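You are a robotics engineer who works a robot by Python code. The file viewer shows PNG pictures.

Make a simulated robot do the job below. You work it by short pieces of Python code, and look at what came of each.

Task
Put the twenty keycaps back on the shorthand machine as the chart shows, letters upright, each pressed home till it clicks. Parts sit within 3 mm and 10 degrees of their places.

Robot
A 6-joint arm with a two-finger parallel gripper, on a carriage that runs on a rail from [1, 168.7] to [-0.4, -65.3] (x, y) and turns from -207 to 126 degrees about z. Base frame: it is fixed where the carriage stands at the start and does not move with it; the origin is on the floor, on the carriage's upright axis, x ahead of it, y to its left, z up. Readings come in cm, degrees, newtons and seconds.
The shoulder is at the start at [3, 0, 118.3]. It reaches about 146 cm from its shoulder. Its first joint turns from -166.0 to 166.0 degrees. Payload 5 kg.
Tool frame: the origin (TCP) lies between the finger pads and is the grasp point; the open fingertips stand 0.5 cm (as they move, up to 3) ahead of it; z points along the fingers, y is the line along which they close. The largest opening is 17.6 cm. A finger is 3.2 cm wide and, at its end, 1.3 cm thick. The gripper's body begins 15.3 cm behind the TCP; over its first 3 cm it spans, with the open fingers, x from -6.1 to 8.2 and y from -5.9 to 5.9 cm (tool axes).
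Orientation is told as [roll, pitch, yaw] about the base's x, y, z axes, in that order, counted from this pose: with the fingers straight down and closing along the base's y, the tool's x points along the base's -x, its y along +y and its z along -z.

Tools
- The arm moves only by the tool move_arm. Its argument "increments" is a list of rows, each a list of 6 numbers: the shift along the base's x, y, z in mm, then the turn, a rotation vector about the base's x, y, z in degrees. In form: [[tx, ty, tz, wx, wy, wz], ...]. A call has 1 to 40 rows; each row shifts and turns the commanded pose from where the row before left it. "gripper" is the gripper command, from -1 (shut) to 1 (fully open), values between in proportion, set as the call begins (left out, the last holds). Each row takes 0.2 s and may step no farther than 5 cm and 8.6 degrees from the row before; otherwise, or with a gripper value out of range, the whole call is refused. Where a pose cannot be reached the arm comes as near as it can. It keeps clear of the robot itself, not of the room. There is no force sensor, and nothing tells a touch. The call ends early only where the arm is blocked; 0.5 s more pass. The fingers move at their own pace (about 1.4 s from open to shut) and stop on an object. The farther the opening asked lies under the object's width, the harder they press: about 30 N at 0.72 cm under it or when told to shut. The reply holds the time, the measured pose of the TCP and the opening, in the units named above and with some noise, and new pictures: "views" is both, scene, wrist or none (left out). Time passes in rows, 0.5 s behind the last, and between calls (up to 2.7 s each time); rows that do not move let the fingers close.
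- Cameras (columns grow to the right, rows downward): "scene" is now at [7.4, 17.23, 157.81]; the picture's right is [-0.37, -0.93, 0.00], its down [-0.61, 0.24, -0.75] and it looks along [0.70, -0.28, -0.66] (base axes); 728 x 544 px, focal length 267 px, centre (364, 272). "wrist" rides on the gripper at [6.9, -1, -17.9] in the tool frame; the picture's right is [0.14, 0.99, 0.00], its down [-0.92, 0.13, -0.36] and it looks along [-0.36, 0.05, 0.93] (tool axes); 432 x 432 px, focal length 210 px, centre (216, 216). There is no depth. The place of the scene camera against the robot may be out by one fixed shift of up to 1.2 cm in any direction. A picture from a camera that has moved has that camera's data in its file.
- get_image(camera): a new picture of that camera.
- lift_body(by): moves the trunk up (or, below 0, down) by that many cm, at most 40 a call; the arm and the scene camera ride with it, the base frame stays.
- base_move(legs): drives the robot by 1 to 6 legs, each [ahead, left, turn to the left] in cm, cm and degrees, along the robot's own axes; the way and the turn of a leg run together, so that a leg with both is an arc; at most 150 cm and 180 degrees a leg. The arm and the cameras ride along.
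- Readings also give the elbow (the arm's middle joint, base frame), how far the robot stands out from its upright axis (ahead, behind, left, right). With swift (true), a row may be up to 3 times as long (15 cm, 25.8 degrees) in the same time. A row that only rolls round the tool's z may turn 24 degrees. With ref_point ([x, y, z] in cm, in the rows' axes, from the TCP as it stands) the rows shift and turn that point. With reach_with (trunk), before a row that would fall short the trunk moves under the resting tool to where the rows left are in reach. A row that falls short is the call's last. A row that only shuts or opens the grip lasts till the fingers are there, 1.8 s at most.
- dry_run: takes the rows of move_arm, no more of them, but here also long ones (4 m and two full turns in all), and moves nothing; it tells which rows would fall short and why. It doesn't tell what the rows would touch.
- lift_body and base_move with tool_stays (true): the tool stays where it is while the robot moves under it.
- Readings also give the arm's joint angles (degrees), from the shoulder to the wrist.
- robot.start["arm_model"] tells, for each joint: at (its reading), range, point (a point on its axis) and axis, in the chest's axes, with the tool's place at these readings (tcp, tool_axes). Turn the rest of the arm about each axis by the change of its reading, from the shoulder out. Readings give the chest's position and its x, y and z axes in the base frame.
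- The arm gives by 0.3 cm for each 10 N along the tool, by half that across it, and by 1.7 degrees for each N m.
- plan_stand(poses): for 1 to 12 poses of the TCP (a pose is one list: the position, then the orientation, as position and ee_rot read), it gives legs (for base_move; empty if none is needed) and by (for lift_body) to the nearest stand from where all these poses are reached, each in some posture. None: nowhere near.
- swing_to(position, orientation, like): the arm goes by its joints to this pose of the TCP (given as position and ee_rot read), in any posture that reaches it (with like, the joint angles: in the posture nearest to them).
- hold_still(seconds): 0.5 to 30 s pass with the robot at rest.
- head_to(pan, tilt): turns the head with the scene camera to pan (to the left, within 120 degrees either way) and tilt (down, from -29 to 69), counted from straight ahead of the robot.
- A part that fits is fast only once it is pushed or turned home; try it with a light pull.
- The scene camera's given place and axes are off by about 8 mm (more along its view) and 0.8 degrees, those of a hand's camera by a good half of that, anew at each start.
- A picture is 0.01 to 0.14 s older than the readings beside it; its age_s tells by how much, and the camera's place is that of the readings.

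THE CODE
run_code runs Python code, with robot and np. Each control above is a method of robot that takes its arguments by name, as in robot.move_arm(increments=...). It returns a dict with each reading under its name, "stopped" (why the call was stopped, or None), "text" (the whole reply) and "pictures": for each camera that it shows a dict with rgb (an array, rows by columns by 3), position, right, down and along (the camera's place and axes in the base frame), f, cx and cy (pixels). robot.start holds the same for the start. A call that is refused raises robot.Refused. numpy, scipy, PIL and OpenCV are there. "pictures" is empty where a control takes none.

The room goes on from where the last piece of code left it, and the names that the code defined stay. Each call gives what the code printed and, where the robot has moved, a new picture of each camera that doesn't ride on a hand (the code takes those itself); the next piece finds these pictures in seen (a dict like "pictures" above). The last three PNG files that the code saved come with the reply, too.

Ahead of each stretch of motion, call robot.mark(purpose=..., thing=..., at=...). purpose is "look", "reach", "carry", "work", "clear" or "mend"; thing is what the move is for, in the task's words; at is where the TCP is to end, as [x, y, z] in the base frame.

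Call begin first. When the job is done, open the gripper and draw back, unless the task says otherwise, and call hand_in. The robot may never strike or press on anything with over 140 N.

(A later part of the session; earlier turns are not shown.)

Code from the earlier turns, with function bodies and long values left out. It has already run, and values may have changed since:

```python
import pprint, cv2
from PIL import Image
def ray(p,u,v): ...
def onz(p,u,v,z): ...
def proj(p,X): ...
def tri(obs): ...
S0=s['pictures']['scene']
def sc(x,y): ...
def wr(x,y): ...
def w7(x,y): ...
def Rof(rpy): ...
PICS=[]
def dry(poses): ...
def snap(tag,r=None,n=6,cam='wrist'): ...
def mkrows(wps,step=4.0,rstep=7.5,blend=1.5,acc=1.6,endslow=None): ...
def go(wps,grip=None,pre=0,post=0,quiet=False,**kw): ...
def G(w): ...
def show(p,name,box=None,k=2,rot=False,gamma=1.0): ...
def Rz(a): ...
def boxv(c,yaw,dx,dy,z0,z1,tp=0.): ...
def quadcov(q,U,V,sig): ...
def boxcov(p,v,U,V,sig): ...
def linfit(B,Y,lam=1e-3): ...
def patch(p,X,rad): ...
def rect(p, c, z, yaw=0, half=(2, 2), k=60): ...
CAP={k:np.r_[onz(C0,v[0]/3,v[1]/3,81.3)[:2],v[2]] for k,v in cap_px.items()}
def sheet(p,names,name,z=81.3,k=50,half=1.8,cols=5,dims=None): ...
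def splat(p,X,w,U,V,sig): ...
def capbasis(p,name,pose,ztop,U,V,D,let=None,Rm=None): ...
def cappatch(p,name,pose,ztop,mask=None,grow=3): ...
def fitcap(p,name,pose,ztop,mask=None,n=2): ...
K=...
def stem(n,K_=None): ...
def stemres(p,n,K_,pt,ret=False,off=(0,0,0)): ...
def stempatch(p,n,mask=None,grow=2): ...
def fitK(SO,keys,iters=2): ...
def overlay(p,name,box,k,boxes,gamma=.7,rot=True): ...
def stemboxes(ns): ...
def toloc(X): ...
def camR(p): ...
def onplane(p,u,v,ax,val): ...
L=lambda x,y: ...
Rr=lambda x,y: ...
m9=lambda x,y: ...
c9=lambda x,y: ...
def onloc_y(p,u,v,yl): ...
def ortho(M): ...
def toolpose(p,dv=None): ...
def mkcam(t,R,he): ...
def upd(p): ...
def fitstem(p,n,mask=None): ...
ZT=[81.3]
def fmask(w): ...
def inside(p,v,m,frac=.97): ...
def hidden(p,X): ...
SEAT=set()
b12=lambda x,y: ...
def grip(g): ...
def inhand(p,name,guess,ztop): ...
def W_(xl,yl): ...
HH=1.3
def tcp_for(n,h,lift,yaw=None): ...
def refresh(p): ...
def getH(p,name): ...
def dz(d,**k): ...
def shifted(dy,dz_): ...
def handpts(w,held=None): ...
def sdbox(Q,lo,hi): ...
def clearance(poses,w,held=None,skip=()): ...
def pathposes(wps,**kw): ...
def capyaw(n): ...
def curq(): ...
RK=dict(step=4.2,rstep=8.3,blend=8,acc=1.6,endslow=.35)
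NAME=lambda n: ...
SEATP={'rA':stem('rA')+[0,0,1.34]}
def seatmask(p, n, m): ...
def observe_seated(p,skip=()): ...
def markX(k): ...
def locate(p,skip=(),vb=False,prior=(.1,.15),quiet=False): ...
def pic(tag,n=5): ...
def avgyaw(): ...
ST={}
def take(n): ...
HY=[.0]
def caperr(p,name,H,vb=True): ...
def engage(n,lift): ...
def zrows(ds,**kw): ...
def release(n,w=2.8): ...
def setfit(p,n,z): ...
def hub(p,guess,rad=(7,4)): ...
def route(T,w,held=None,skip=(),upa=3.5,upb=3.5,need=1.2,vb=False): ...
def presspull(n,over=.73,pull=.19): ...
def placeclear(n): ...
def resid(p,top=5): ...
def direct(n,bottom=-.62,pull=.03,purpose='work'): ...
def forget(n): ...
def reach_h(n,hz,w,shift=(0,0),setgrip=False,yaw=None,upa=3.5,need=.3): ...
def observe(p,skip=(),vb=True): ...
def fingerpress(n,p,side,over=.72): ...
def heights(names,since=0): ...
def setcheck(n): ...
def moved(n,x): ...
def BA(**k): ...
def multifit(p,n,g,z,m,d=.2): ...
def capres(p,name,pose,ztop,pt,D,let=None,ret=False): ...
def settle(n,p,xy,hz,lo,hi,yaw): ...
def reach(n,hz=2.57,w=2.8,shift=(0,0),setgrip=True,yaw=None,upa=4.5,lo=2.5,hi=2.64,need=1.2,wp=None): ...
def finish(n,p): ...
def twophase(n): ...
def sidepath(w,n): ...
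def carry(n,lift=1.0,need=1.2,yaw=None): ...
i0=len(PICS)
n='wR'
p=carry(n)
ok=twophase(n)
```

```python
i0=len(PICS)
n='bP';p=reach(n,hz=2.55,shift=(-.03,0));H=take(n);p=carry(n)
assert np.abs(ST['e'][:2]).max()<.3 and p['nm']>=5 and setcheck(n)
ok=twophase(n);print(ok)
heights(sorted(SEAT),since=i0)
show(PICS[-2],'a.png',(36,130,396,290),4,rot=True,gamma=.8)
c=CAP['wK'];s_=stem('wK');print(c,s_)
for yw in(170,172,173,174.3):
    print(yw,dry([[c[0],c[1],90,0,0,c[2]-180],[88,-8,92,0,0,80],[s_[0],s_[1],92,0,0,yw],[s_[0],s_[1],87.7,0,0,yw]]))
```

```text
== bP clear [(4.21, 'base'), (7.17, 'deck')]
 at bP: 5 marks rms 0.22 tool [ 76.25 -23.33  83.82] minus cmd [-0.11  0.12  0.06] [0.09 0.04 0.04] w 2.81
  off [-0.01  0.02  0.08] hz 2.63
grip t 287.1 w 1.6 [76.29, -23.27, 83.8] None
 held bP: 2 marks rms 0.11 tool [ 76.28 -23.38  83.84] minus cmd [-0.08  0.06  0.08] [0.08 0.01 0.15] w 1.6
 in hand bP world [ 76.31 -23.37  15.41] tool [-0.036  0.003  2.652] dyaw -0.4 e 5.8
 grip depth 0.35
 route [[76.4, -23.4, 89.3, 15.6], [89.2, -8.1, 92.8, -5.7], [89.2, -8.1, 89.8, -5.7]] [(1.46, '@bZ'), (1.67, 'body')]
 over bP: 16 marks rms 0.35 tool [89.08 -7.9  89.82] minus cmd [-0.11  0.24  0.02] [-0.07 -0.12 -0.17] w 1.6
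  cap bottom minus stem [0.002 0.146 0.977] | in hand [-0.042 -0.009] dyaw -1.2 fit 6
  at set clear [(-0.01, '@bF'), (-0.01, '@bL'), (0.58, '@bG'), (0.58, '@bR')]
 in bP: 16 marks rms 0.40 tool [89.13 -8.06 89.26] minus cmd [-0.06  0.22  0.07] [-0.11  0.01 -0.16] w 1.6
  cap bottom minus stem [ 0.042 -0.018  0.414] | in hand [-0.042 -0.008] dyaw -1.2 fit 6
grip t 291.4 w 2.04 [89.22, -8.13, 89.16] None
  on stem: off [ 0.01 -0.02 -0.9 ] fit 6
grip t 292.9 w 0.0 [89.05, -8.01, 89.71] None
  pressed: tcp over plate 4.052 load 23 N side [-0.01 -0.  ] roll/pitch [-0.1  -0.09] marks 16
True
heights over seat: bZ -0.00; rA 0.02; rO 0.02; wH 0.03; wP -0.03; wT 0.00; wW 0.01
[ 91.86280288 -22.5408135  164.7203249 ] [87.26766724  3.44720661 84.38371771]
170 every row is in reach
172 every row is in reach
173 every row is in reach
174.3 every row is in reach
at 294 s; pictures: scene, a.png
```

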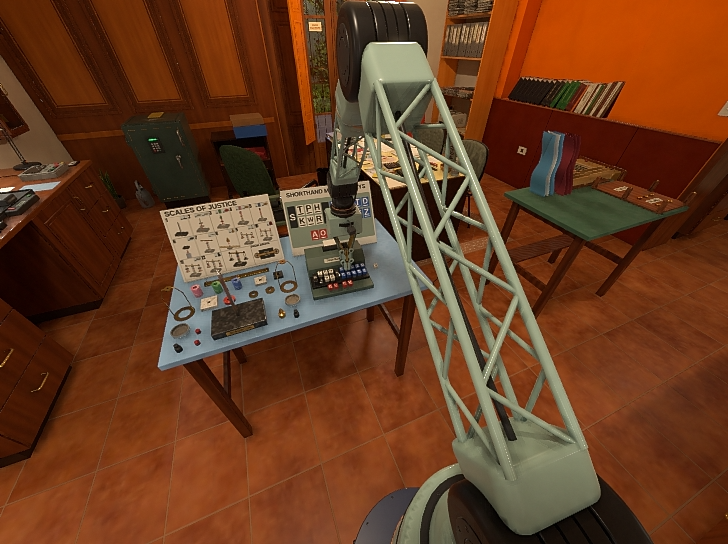

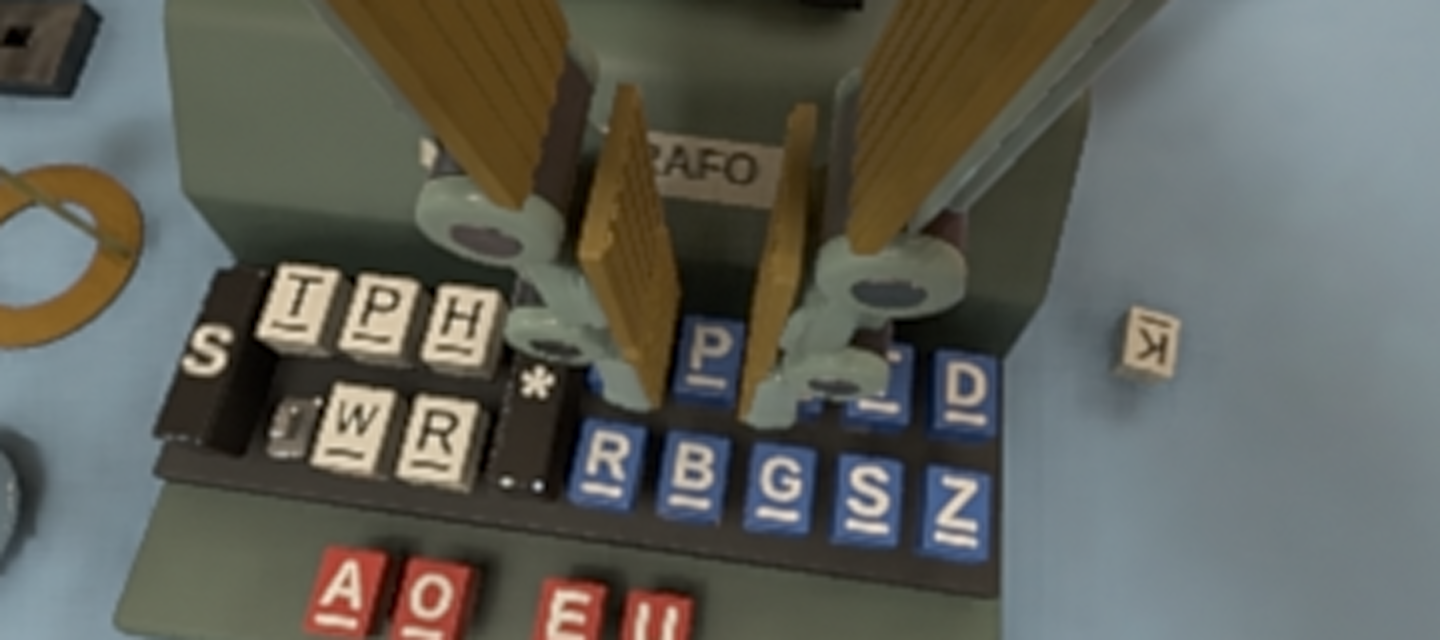

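```python
BA();HY[0]=.02
def getH(p,name):
    refresh(p);x,h,dy=inhand(p,name,np.r_[CAP[name][:2],p['e'][2]+180],ZT[0]);return h
def caperr(p,name,H,vb=True):
    refresh(p);g=p['t']+p['R']@np.array([H[0],HY[0],H[2]])
    m=np.zeros((432,432),np.uint8);gs=np.r_[g[:2],p['e'][2]-180]
    q=proj(p,boxv(gs,gs[2],2.1,1.4,g[2]-.01,g[2]));cv2.fillConvexPoly(m,cv2.convexHull(np.round((q-.5)*8).astype(np.int32)),1,shift=3)
    x,e_=fitcap(p,name,gs,g[2],m,n=1);h=p['R'].T@(np.r_[x[:2],g[2]]-p['t']);p['h']=h
    b=p['t']+p['R']@np.array([h[0],HY[0],H[2]+HH]);e=b-stem(name)
    if vb:print('  cap bottom minus stem',np.round(e,3),'| in hand',np.round(h[:2],3),'dyaw %.1f fit %.0f'%(x[2]-gs[2],e_))
    return e
def sidepath2(w,n):
    def f(T):
        A=curq();L_=toloc(T[:3])
        wp=[A+[0,0,4.5,0,0,0],np.r_[W_(2.5,-18),92,0,0,T[5]],np.r_[W_(L_[0],L_[1]-.4),88,0,0,T[5]],T+[0,0,1.5,0,0,0],T]
        ps=[q for q in pathposes(wp,**RK) if np.linalg.norm((q-A)[:2])>.7];cl=clearance(ps,w,skip=[n]);print('  path',cl[:3]);assert cl[0][0]>.6
        return wp
    return f
i0=len(PICS);n='wK';avgyaw()
p=reach(n,hz=2.55,w=2.6,shift=(.1,-.05),yaw=CAP[n][2]-180,wp=sidepath2(2.6,n));H=take(n)
show(PICS[-1],'a.png',(36,130,396,290),4,rot=True,gamma=.8)
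```

```text
HE [-0.449 -0.21   0.241  0.12  -0.443  0.01 ] ztop 81.199 views 35 rms 0.34
{'x': 86.599, 'y': -3.284, 'yaw': -5.712, 'pitch': 2.251, 'dx0': 2.996, 'dx2': -3.996, 'z0': 84.898, 'z1': 84.393, 'z2': 83.073, 'cA': -1.809, 'cO': -0.808, 'cE': 0.796, 'cU': 1.793}
rA [ 0.01 -0.01  1.36] +-0.03; rE [ 0.   -0.01  1.36] +-0.03; rO [ 0.01 -0.01  1.36] +-0.03; bD [-0.   -0.01  1.34] +-0.02; bL [ 0.   -0.03  1.33] +-0.02; wW [ 0.02 -0.    1.33] +-0.03; wH [ 0.02 -0.    1.34] +-0.06; bS [-0.    0.02  1.34] +-0.02; wT [ 0.03 -0.01  1.34] +-0.05; bF [ 0.   -0.03  1.34] +-0.05; bB [ 0.01 -0.01  1.34] +-0.04; rU [ 0.   -0.    1.35] +-0.04; bZ [-0.    0.01  1.34] +-0.02; bG [0.   0.01 1.34] +-0.02; wP [ 0.02 -0.02  1.31] +-0.07; bR [ 0.01 -0.    1.33] +-0.09; bT [ 0.01 -0.    1.33] +-0.03; wR [ 0.01 -0.01  1.33] +-0.11; bP [ 0.   -0.    1.34] +-0.15
== wK clear [(0.98, 'body'), (2.15, 'deck')]
  path [(0.99, 'body'), (2.25, 'deck'), (2.37, 'base')]
 at wK: 7 marks rms 0.18 tool [ 91.92 -22.55  83.67] minus cmd [-0.12  0.18 -0.1 ] [0.11 0.04 0.27] w 2.6
  off [-0.04  0.07 -0.08] hz 2.47
  corrected
 at2 wK: 7 marks rms 0.23 tool [ 91.96 -22.69  83.66] minus cmd [-0.11  0.11 -0.16] [0.09 0.09 0.28] w 2.6
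  off [ 0.03 -0.06 -0.09] hz 2.46
  corrected
 at2 wK: 7 marks rms 0.16 tool [ 91.91 -22.52  83.79] minus cmd [-0.14  0.21 -0.08] [ 0.02 -0.02  0.26] w 2.6
  off [-0.06  0.09  0.04] hz 2.59
grip t 298.6 w 1.61 [92.01, -22.42, 83.73] None
 held wK: 6 marks rms 0.25 tool [ 91.92 -22.53  83.81] minus cmd [-0.13  0.21 -0.06] [ 0.07 -0.11 -0.2 ] w 1.61
 in hand wK world [ 91.89 -22.47 165.21] tool [0.046 0.043 2.609] dyaw -179.3 e 11.0
 grip depth 0.39
at 299 s; pictures: scene, a.png
```

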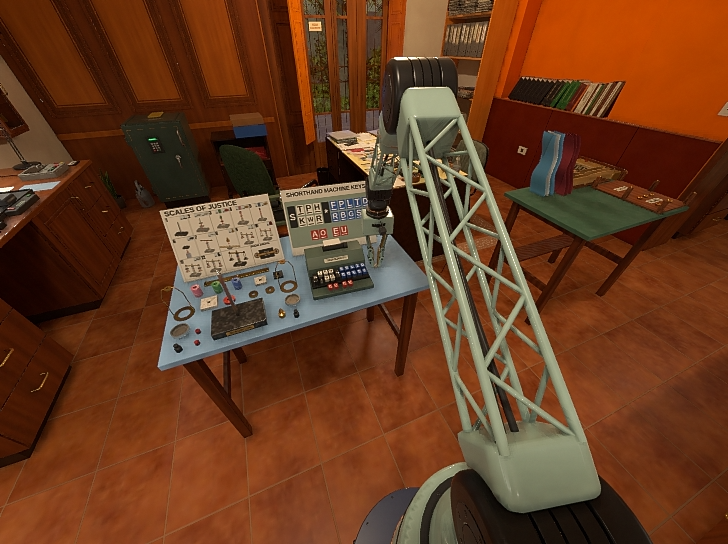

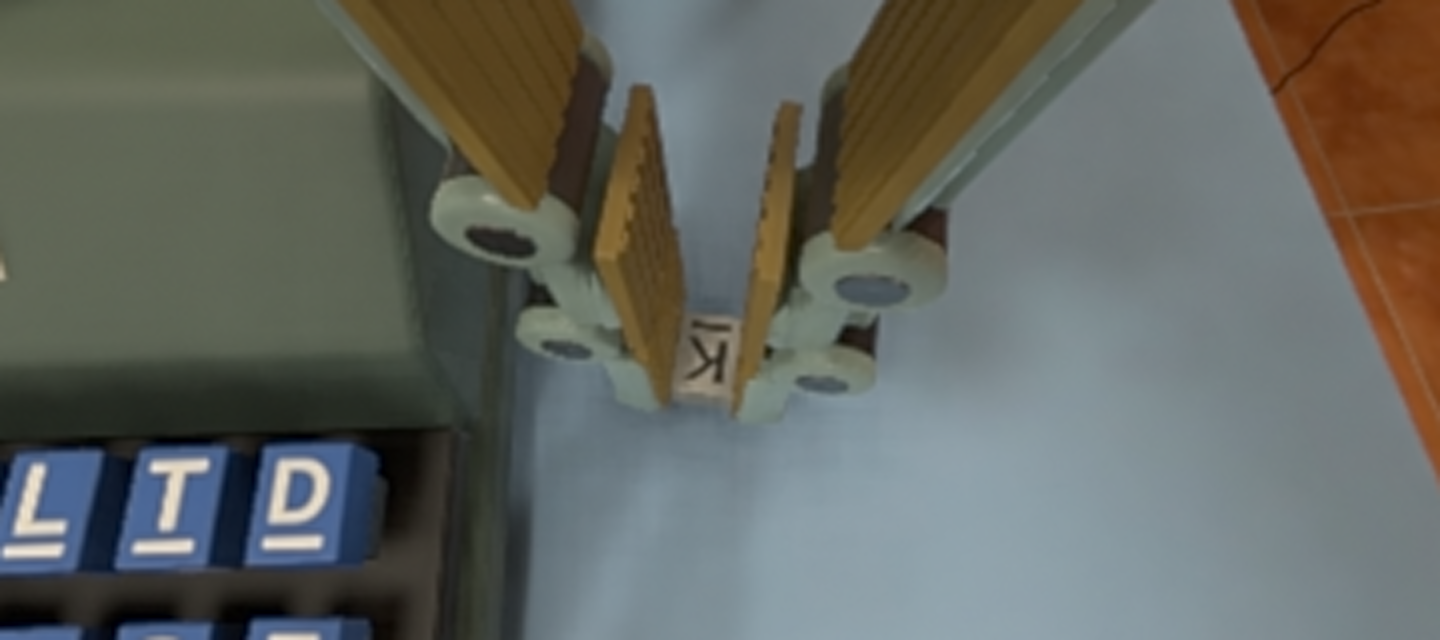

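```python
YW=173.3
T=tcp_for(n,ST['H'],1.0,YW);T[:3]-=[-.1,.15,.0];wp=route(T,1.6,held=ST['H'],upa=4,upb=3,need=1.2,vb=True)
rows,_=mkrows(wp,**RK);txt=robot.dry_run(increments=rows)['text'];print(len(rows),txt);assert 'every row' in txt
robot.mark(purpose='carry',thing=NAME(n),at=[float(v) for v in tcp_for(n,ST['H'],0,YW)[:3]])
r=go(wp,post=1,**RK);assert not r['stopped'];print(r['joint angles'])
p=pic('over '+n);locate(p,skip=[n],vb=True);ST['e']=caperr(p,n,ST['H'])
print(clearance([tcp_for(n,ST['H'],2.97-ST['H'][2]+.06,YW)],2.05,skip=[n])[:4])
show(p,'a.png',(36,130,396,290),4,gamma=.8)
```

```text
route [[92.0, -22.7, 87.9, -15.3], [88.7, -22.6, 92.3, 6.3], [87.3, 3.3, 92.3, 173.3], [87.3, 3.3, 89.3, 173.3]] [(1.42, 'body'), (1.96, '@wT')]
29 every row is in reach
30 rows t 304.7 pos [87.25, 3.56, 89.39] [0.0, -0.1, 173.1] err [-0.08  0.23  0.09] w 1.61 stopped None
[-2.4, 49.2, 0.0, 93.2, 0.0, 37.7, -170.7]
SbL [ 0.   -0.   -0.32] 6; SbB [ 0.    0.01 -0.09] 7; SrU [-0.01 -0.    0.38] 8; SwT [0.01 0.01 0.43] 8; SwP [-0.01 -0.01  0.44] 10; SbZ [-0.    0.   -1.73] 6; SbD [ 0.    0.   -0.29] 7; SbT [-0.01 -0.    0.3 ] 6; SbR [-0.    0.   -1.97] 9; SwH [0.01 0.01 0.06] 8; SbS [-0.    0.    0.99] 7; SbP [-0.   -0.02 -0.37] 8; SbG [-0.    0.01  0.82] 9; SbF [ 0.    0.01 -0.92] 9
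 over wK: 14 marks rms 0.34 tool [87.23  3.51 89.52] minus cmd [-0.1   0.18  0.22] [ 0.01 -0.17 -0.2 ] w 1.61
  cap bottom minus stem [-0.019  0.052  1.216] | in hand [0.04  0.023] dyaw -0.2 fit 10
[(-0.01, '@wW'), (-0.01, 'S'), (0.42, '@wP'), (0.44, '@wT')]
at 305 s; pictures: scene, a.png
```

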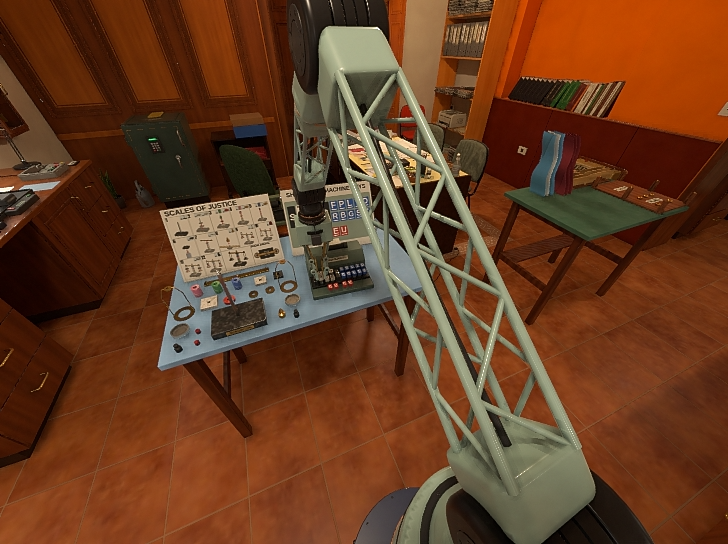

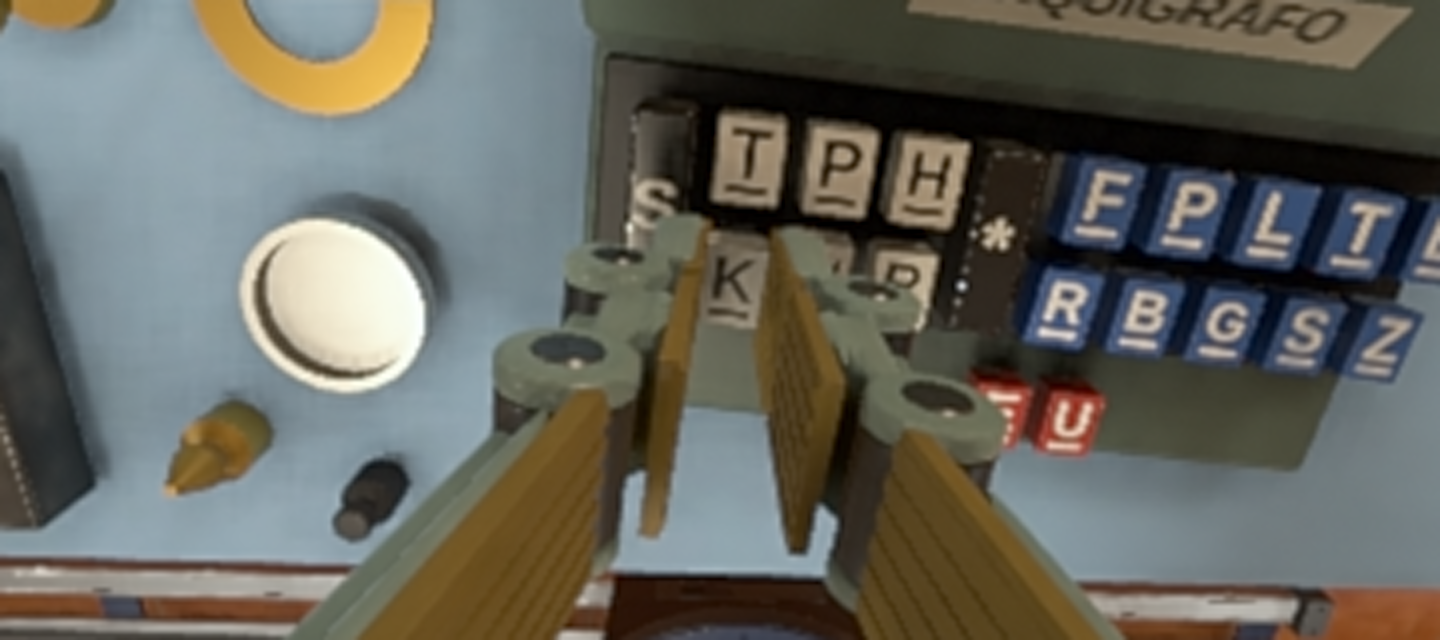

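```python
ok=twophase(n);print(ok)
heights(sorted(SEAT),since=i0)
show(PICS[-2],'a.png',(36,130,432,290),3.5,gamma=.8)
```

```text
in wK: 14 marks rms 0.29 tool [87.21  3.44 88.64] minus cmd [-0.14  0.16  0.15] [ 0.05 -0.03 -0.22] w 1.61
  cap bottom minus stem [-0.025 -0.025  0.333] | in hand [0.044 0.021] dyaw -0.3 fit 10
grip t 306.2 w 2.04 [87.16, 3.38, 88.62] None
  on stem: off [ 0.02  0.01 -1.15] fit 11
grip t 307.8 w 0.0 [87.23, 3.35, 88.97] None
  pressed: tcp over plate 4.022 load 22 N side [ 0.09 -0.03] roll/pitch [0.1  0.14] marks 14
True
heights over seat: bB -0.01; bD -0.01; bF 0.03; bG -0.00; bL -0.01; bP 0.02; bR -0.01; bS -0.01; bT -0.01; bZ -0.01; rU 0.02
at 309 s; pictures: scene, a.png
```

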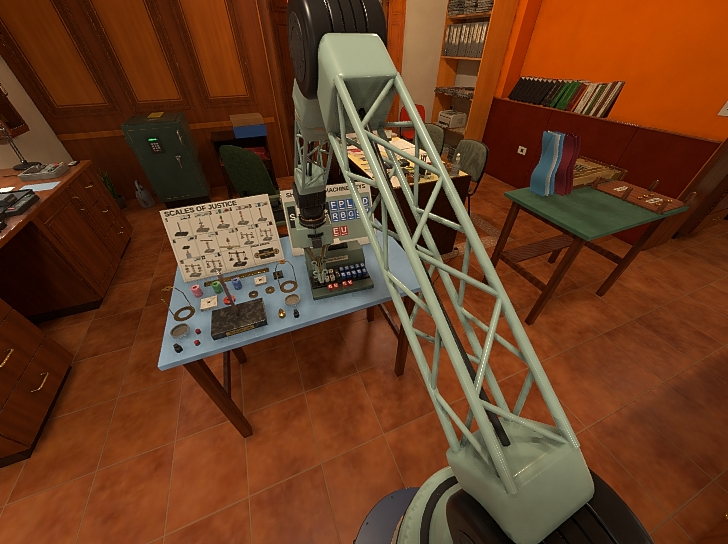

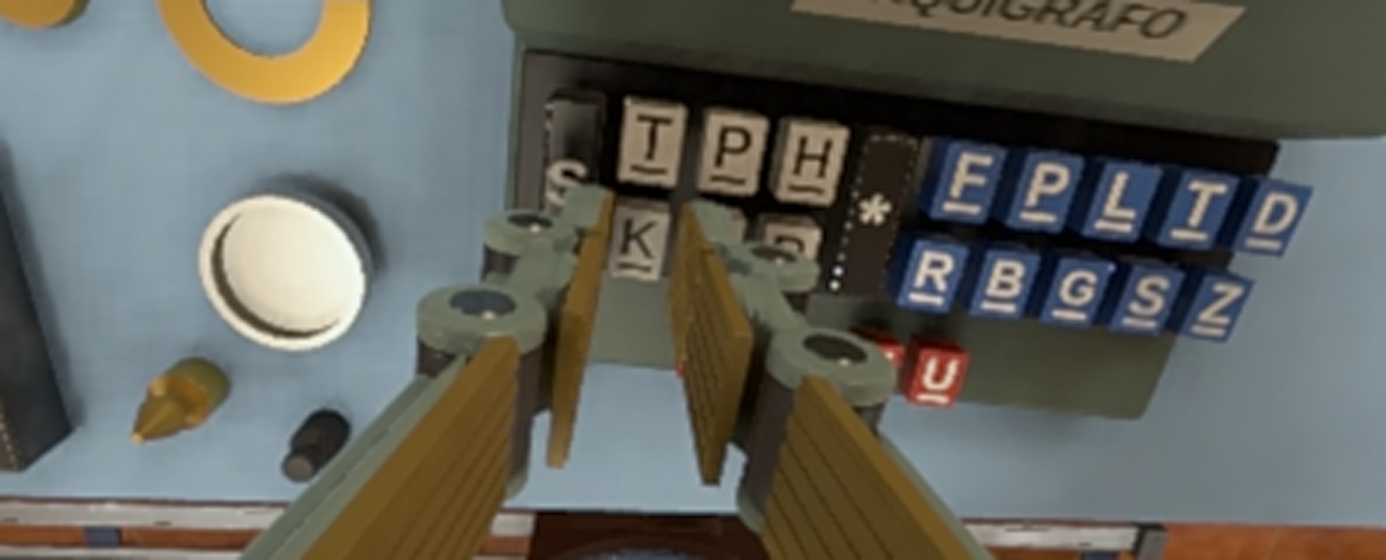

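```python
A=curq();T=np.array([82,-10,94,0,0,90.])
wp=[A+[0,0,6.5,0,0,0],T];ps=pathposes(wp,**RK)
print(clearance([q for q in ps if q[2]>A[2]+4.5],17.6)[:3])
robot.mark(purpose='clear',thing='shorthand machine',at=[82,-10,94])
r=zrows([.8,1.5])
wp=[A+[0,0,6.5,0,0,0],T];r=go(wp,grip=1,post=1,**RK)
_fm=fmask
def fmask(w):
    if w<10:return _fm(w)
    m=np.ones((432,432),np.uint8)
    for P_ in ([(0,600),(150,545),(370,525),(375,650),(140,830),(130,1000),(0,1000)],[(950,610),(1160,670),(1296,770),(1296,1110),(1130,1090),(1120,935),(915,710)],[(0,975),(1296,1085),(1296,1296),(0,1296)]):
        cv2.fillPoly(m,[np.round(np.array(P_)/3).astype(np.int32)],0)
    return m
i1=len(PICS);p=pic('fin 1',n=8);locate(p,vb=True)
heights(sorted(SEAT),since=i1)
show(p,'a.png',k=3)
Image.fromarray((255*(np.clip(rect(p,W_(0,-1),K['z1']+1.5,K['yaw'],(6.5,13),55),0,255)/255)**.8).astype(np.uint8)).save('b.png')
```

```text
[(2.27, 'body'), (3.11, 'roller'), (3.4, '@bF')]
17 rows t 313.8 pos [81.84, -9.93, 94.01] [-0.1, 0.2, 89.9] err [-0.16  0.07  0.01] w 17.59 stopped None
SbL [ 0.06  0.03 -0.21] 7; SbB [ 0.05  0.03 -0.44] 8; SrU [ 0.04  0.05 -0.03] 7; SrE [ 0.05  0.06 -0.27] 9; SwT [0.07 0.03 0.8 ] 10; SwP [ 0.07  0.03 -0.05] 10; SbZ [ 0.04  0.03 -1.49] 7; SbD [ 0.04  0.02 -1.06] 6; SrA [0.06 0.05 0.87] 8; SwW [0.06 0.05 0.29] 11; SbT [ 0.05  0.03 -0.23] 6; SbR [ 0.05  0.04 -2.15] 10; SwK [ 0.1   0.01 -0.62] 11; SwR [ 0.06  0.04 -0.05] 10; SwH [0.07 0.03 0.27] 10; SbS [0.04 0.03 1.2 ] 9; SrO [0.05 0.05 0.86] 7; SbP [ 0.05 -0.   -0.06] 9; SbG [0.05 0.04 0.71] 10; SbF [ 0.05  0.04 -0.78] 12
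 fin 1: 20 marks rms 0.31 tool [81.83 -9.93 94.02] minus cmd [-0.17  0.07  0.02] [ 0.05  0.13 -0.1 ] w 17.59
heights over seat: bF -0.04; rA 0.03; rO 0.03; wH 0.01; wK -0.02; wP -0.04; wR -0.01; wT -0.00; wW 0.02
at 314 s; pictures: scene, a.png, b.png
```

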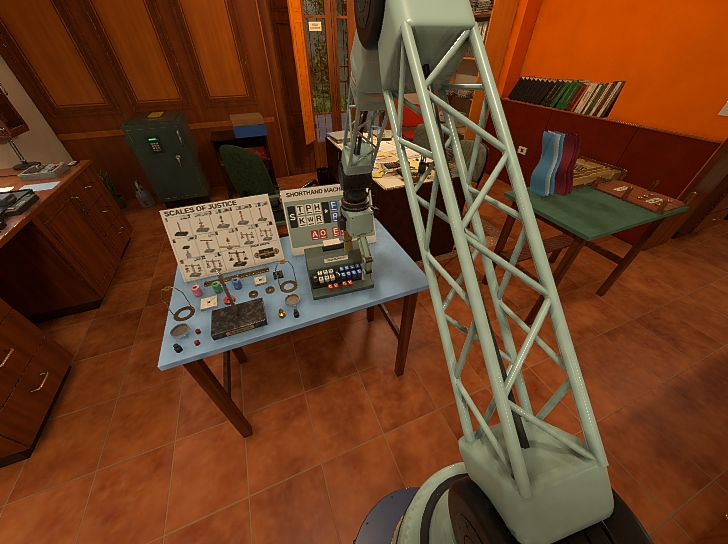

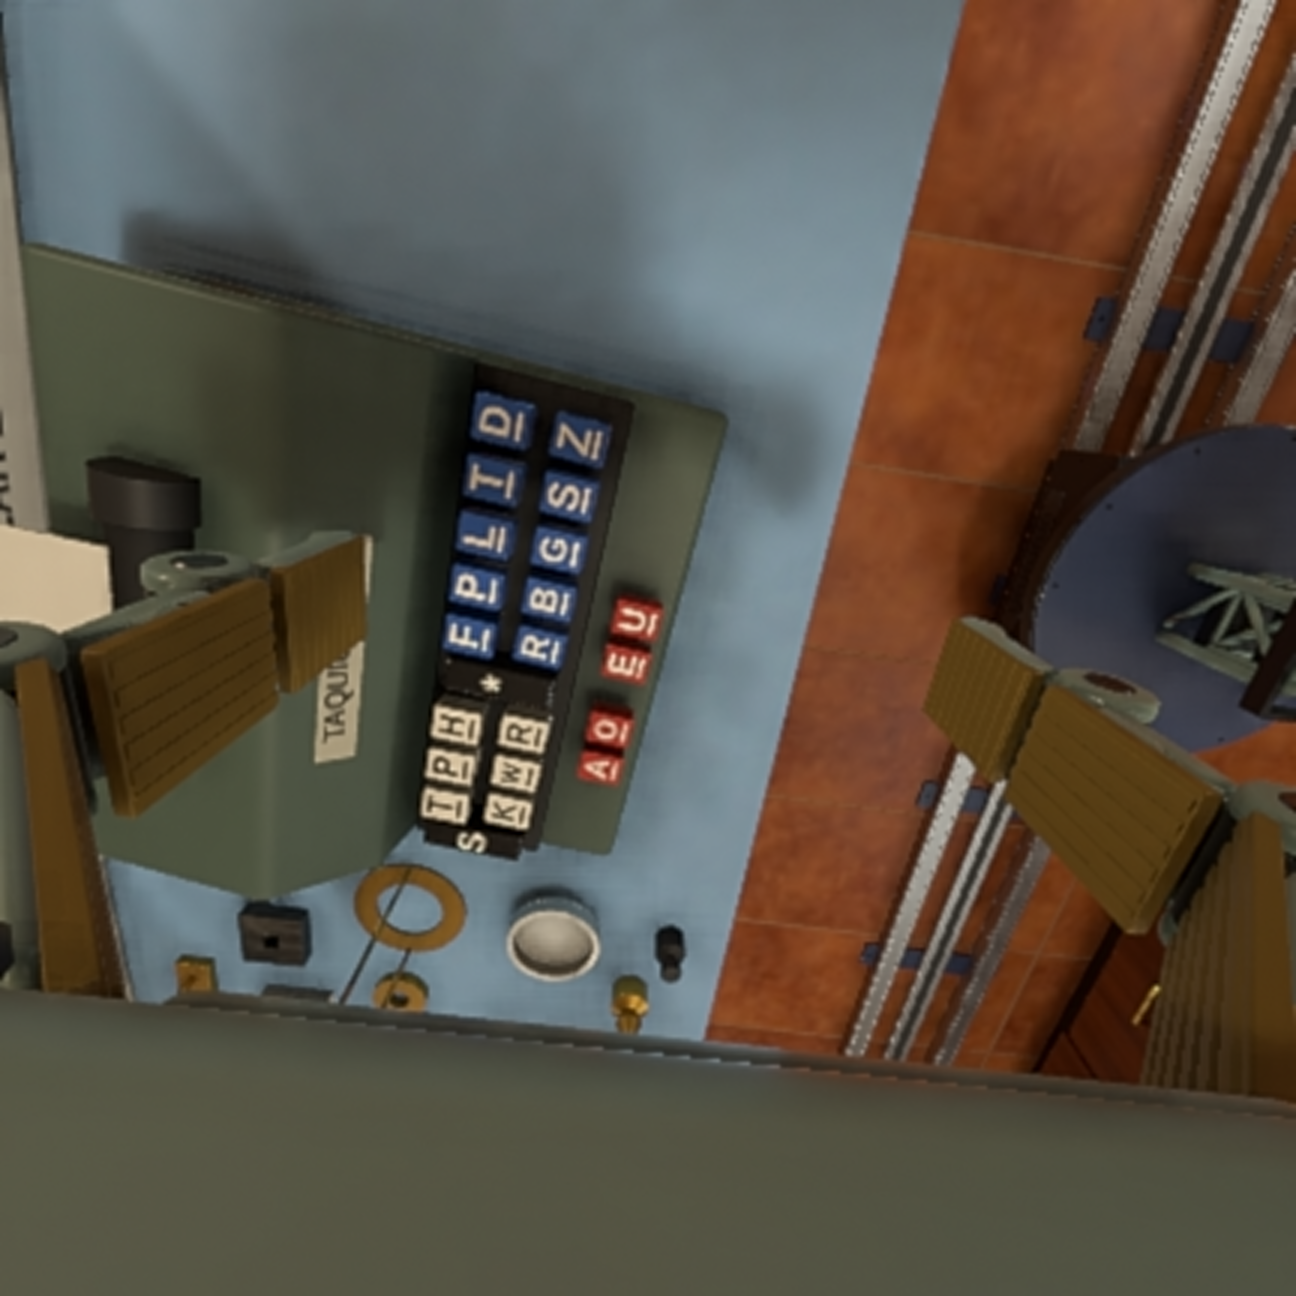

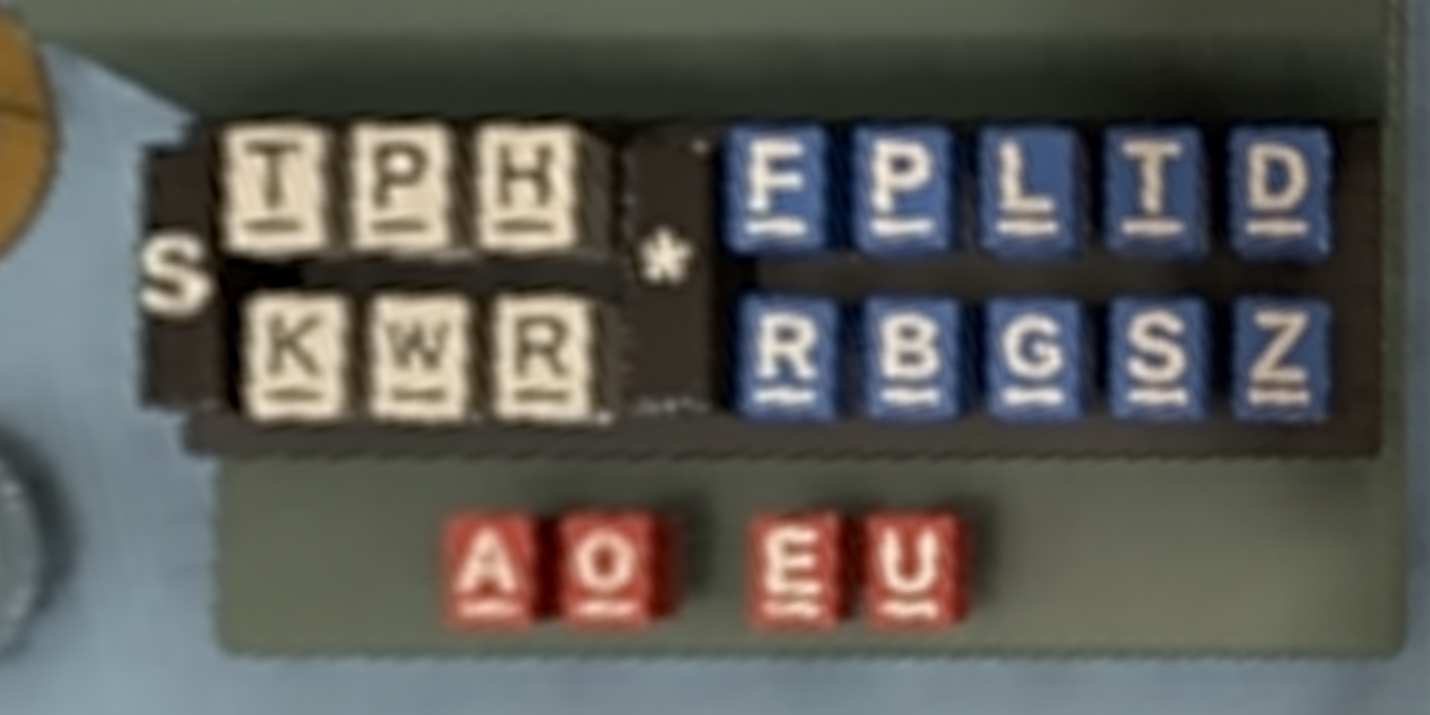

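```python
robot.mark(purpose='clear',thing='shorthand machine',at=[66,-20,104])
r=go([[66,-20,104,0,0,90]],**dict(RK,endslow=1))
BA()
heights(sorted(SEAT),since=i0)
sp=robot.get_image(camera='scene')['pictures']['scene']
Image.fromarray(np.vstack([cv2.resize(x['rgb'][170:380,150:450],None,fx=3,fy=3,interpolation=cv2.INTER_CUBIC) for x in (S0,sp)])).save('a.png')
```

```text
8 rows t 315.7 pos [65.9, -19.85, 104.42] [-0.3, 0.0, 89.9] err [-0.1   0.15  0.42] w 17.59 stopped None
HE [-0.443 -0.205  0.235  0.122 -0.441 -0.009] ztop 81.198 views 38 rms 0.33
{'x': 86.594, 'y': -3.271, 'yaw': -5.701, 'pitch': 2.252, 'dx0': 2.998, 'dx2': -3.998, 'z0': 84.897, 'z1': 84.393, 'z2': 83.072, 'cA': -1.809, 'cO': -0.807, 'cE': 0.797, 'cU': 1.793}
rA [ 0.01 -0.01  1.36] +-0.03; rE [ 0.   -0.01  1.36] +-0.03; rO [ 0.01 -0.01  1.36] +-0.03; bD [-0.   -0.01  1.34] +-0.02; bL [ 0.   -0.03  1.33] +-0.02; wW [ 0.02 -0.    1.33] +-0.03; wH [0.03 0.01 1.32] +-0.03; bS [-0.    0.02  1.34] +-0.01; wT [0.04 0.   1.31] +-0.03; bF [ 0.   -0.03  1.33] +-0.03; bB [ 0.01 -0.01  1.34] +-0.03; rU [ 0.   -0.    1.36] +-0.03; bZ [-0.01  0.01  1.34] +-0.02; bG [0.   0.01 1.34] +-0.02; wP [ 0.02 -0.02  1.32] +-0.04; bR [ 0.01 -0.    1.33] +-0.03; bT [ 0.01 -0.    1.33] +-0.02; wR [ 0.01 -0.01  1.33] +-0.09; bP [ 0.   -0.03  1.34] +-0.04; wK [ 0.03 -0.01  1.31] +-0.08
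heights over seat: bB 0.01; bD 0.01; bF 0.04; bG 0.01; bL 0.00; bP 0.04; bR 0.00; bS 0.00; bT 0.00; bZ 0.00; rA 0.03; rO 0.03; rU 0.02; wH 0.01; wK -0.03; wP -0.04; wR -0.01; wT -0.01; wW 0.01
at 316 s; pictures: scene, a.png
```

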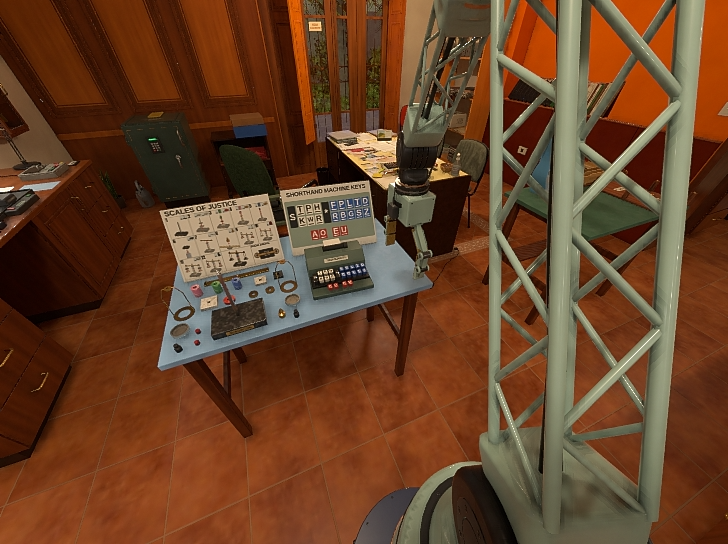

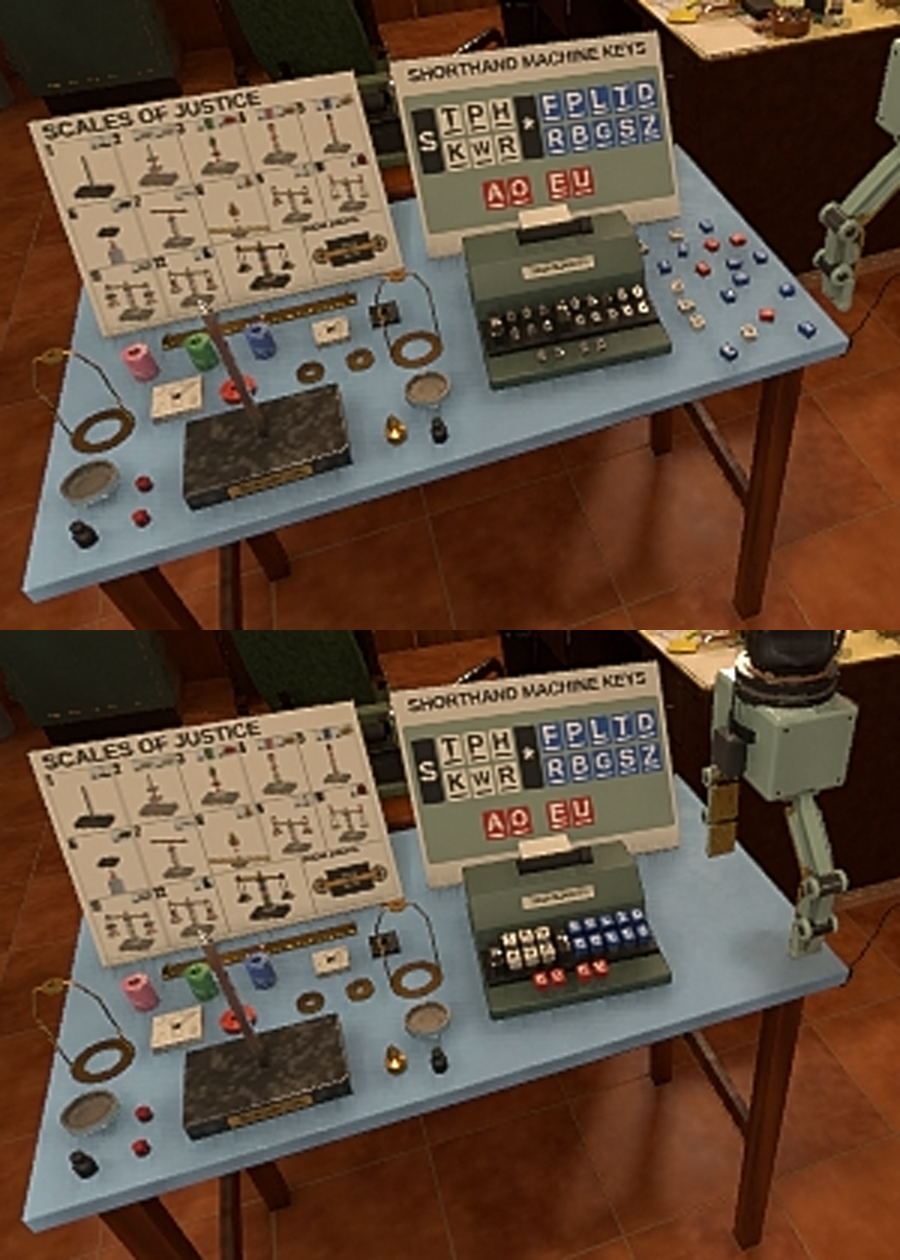

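Request:
hand_in()

```text
Handed in.
```

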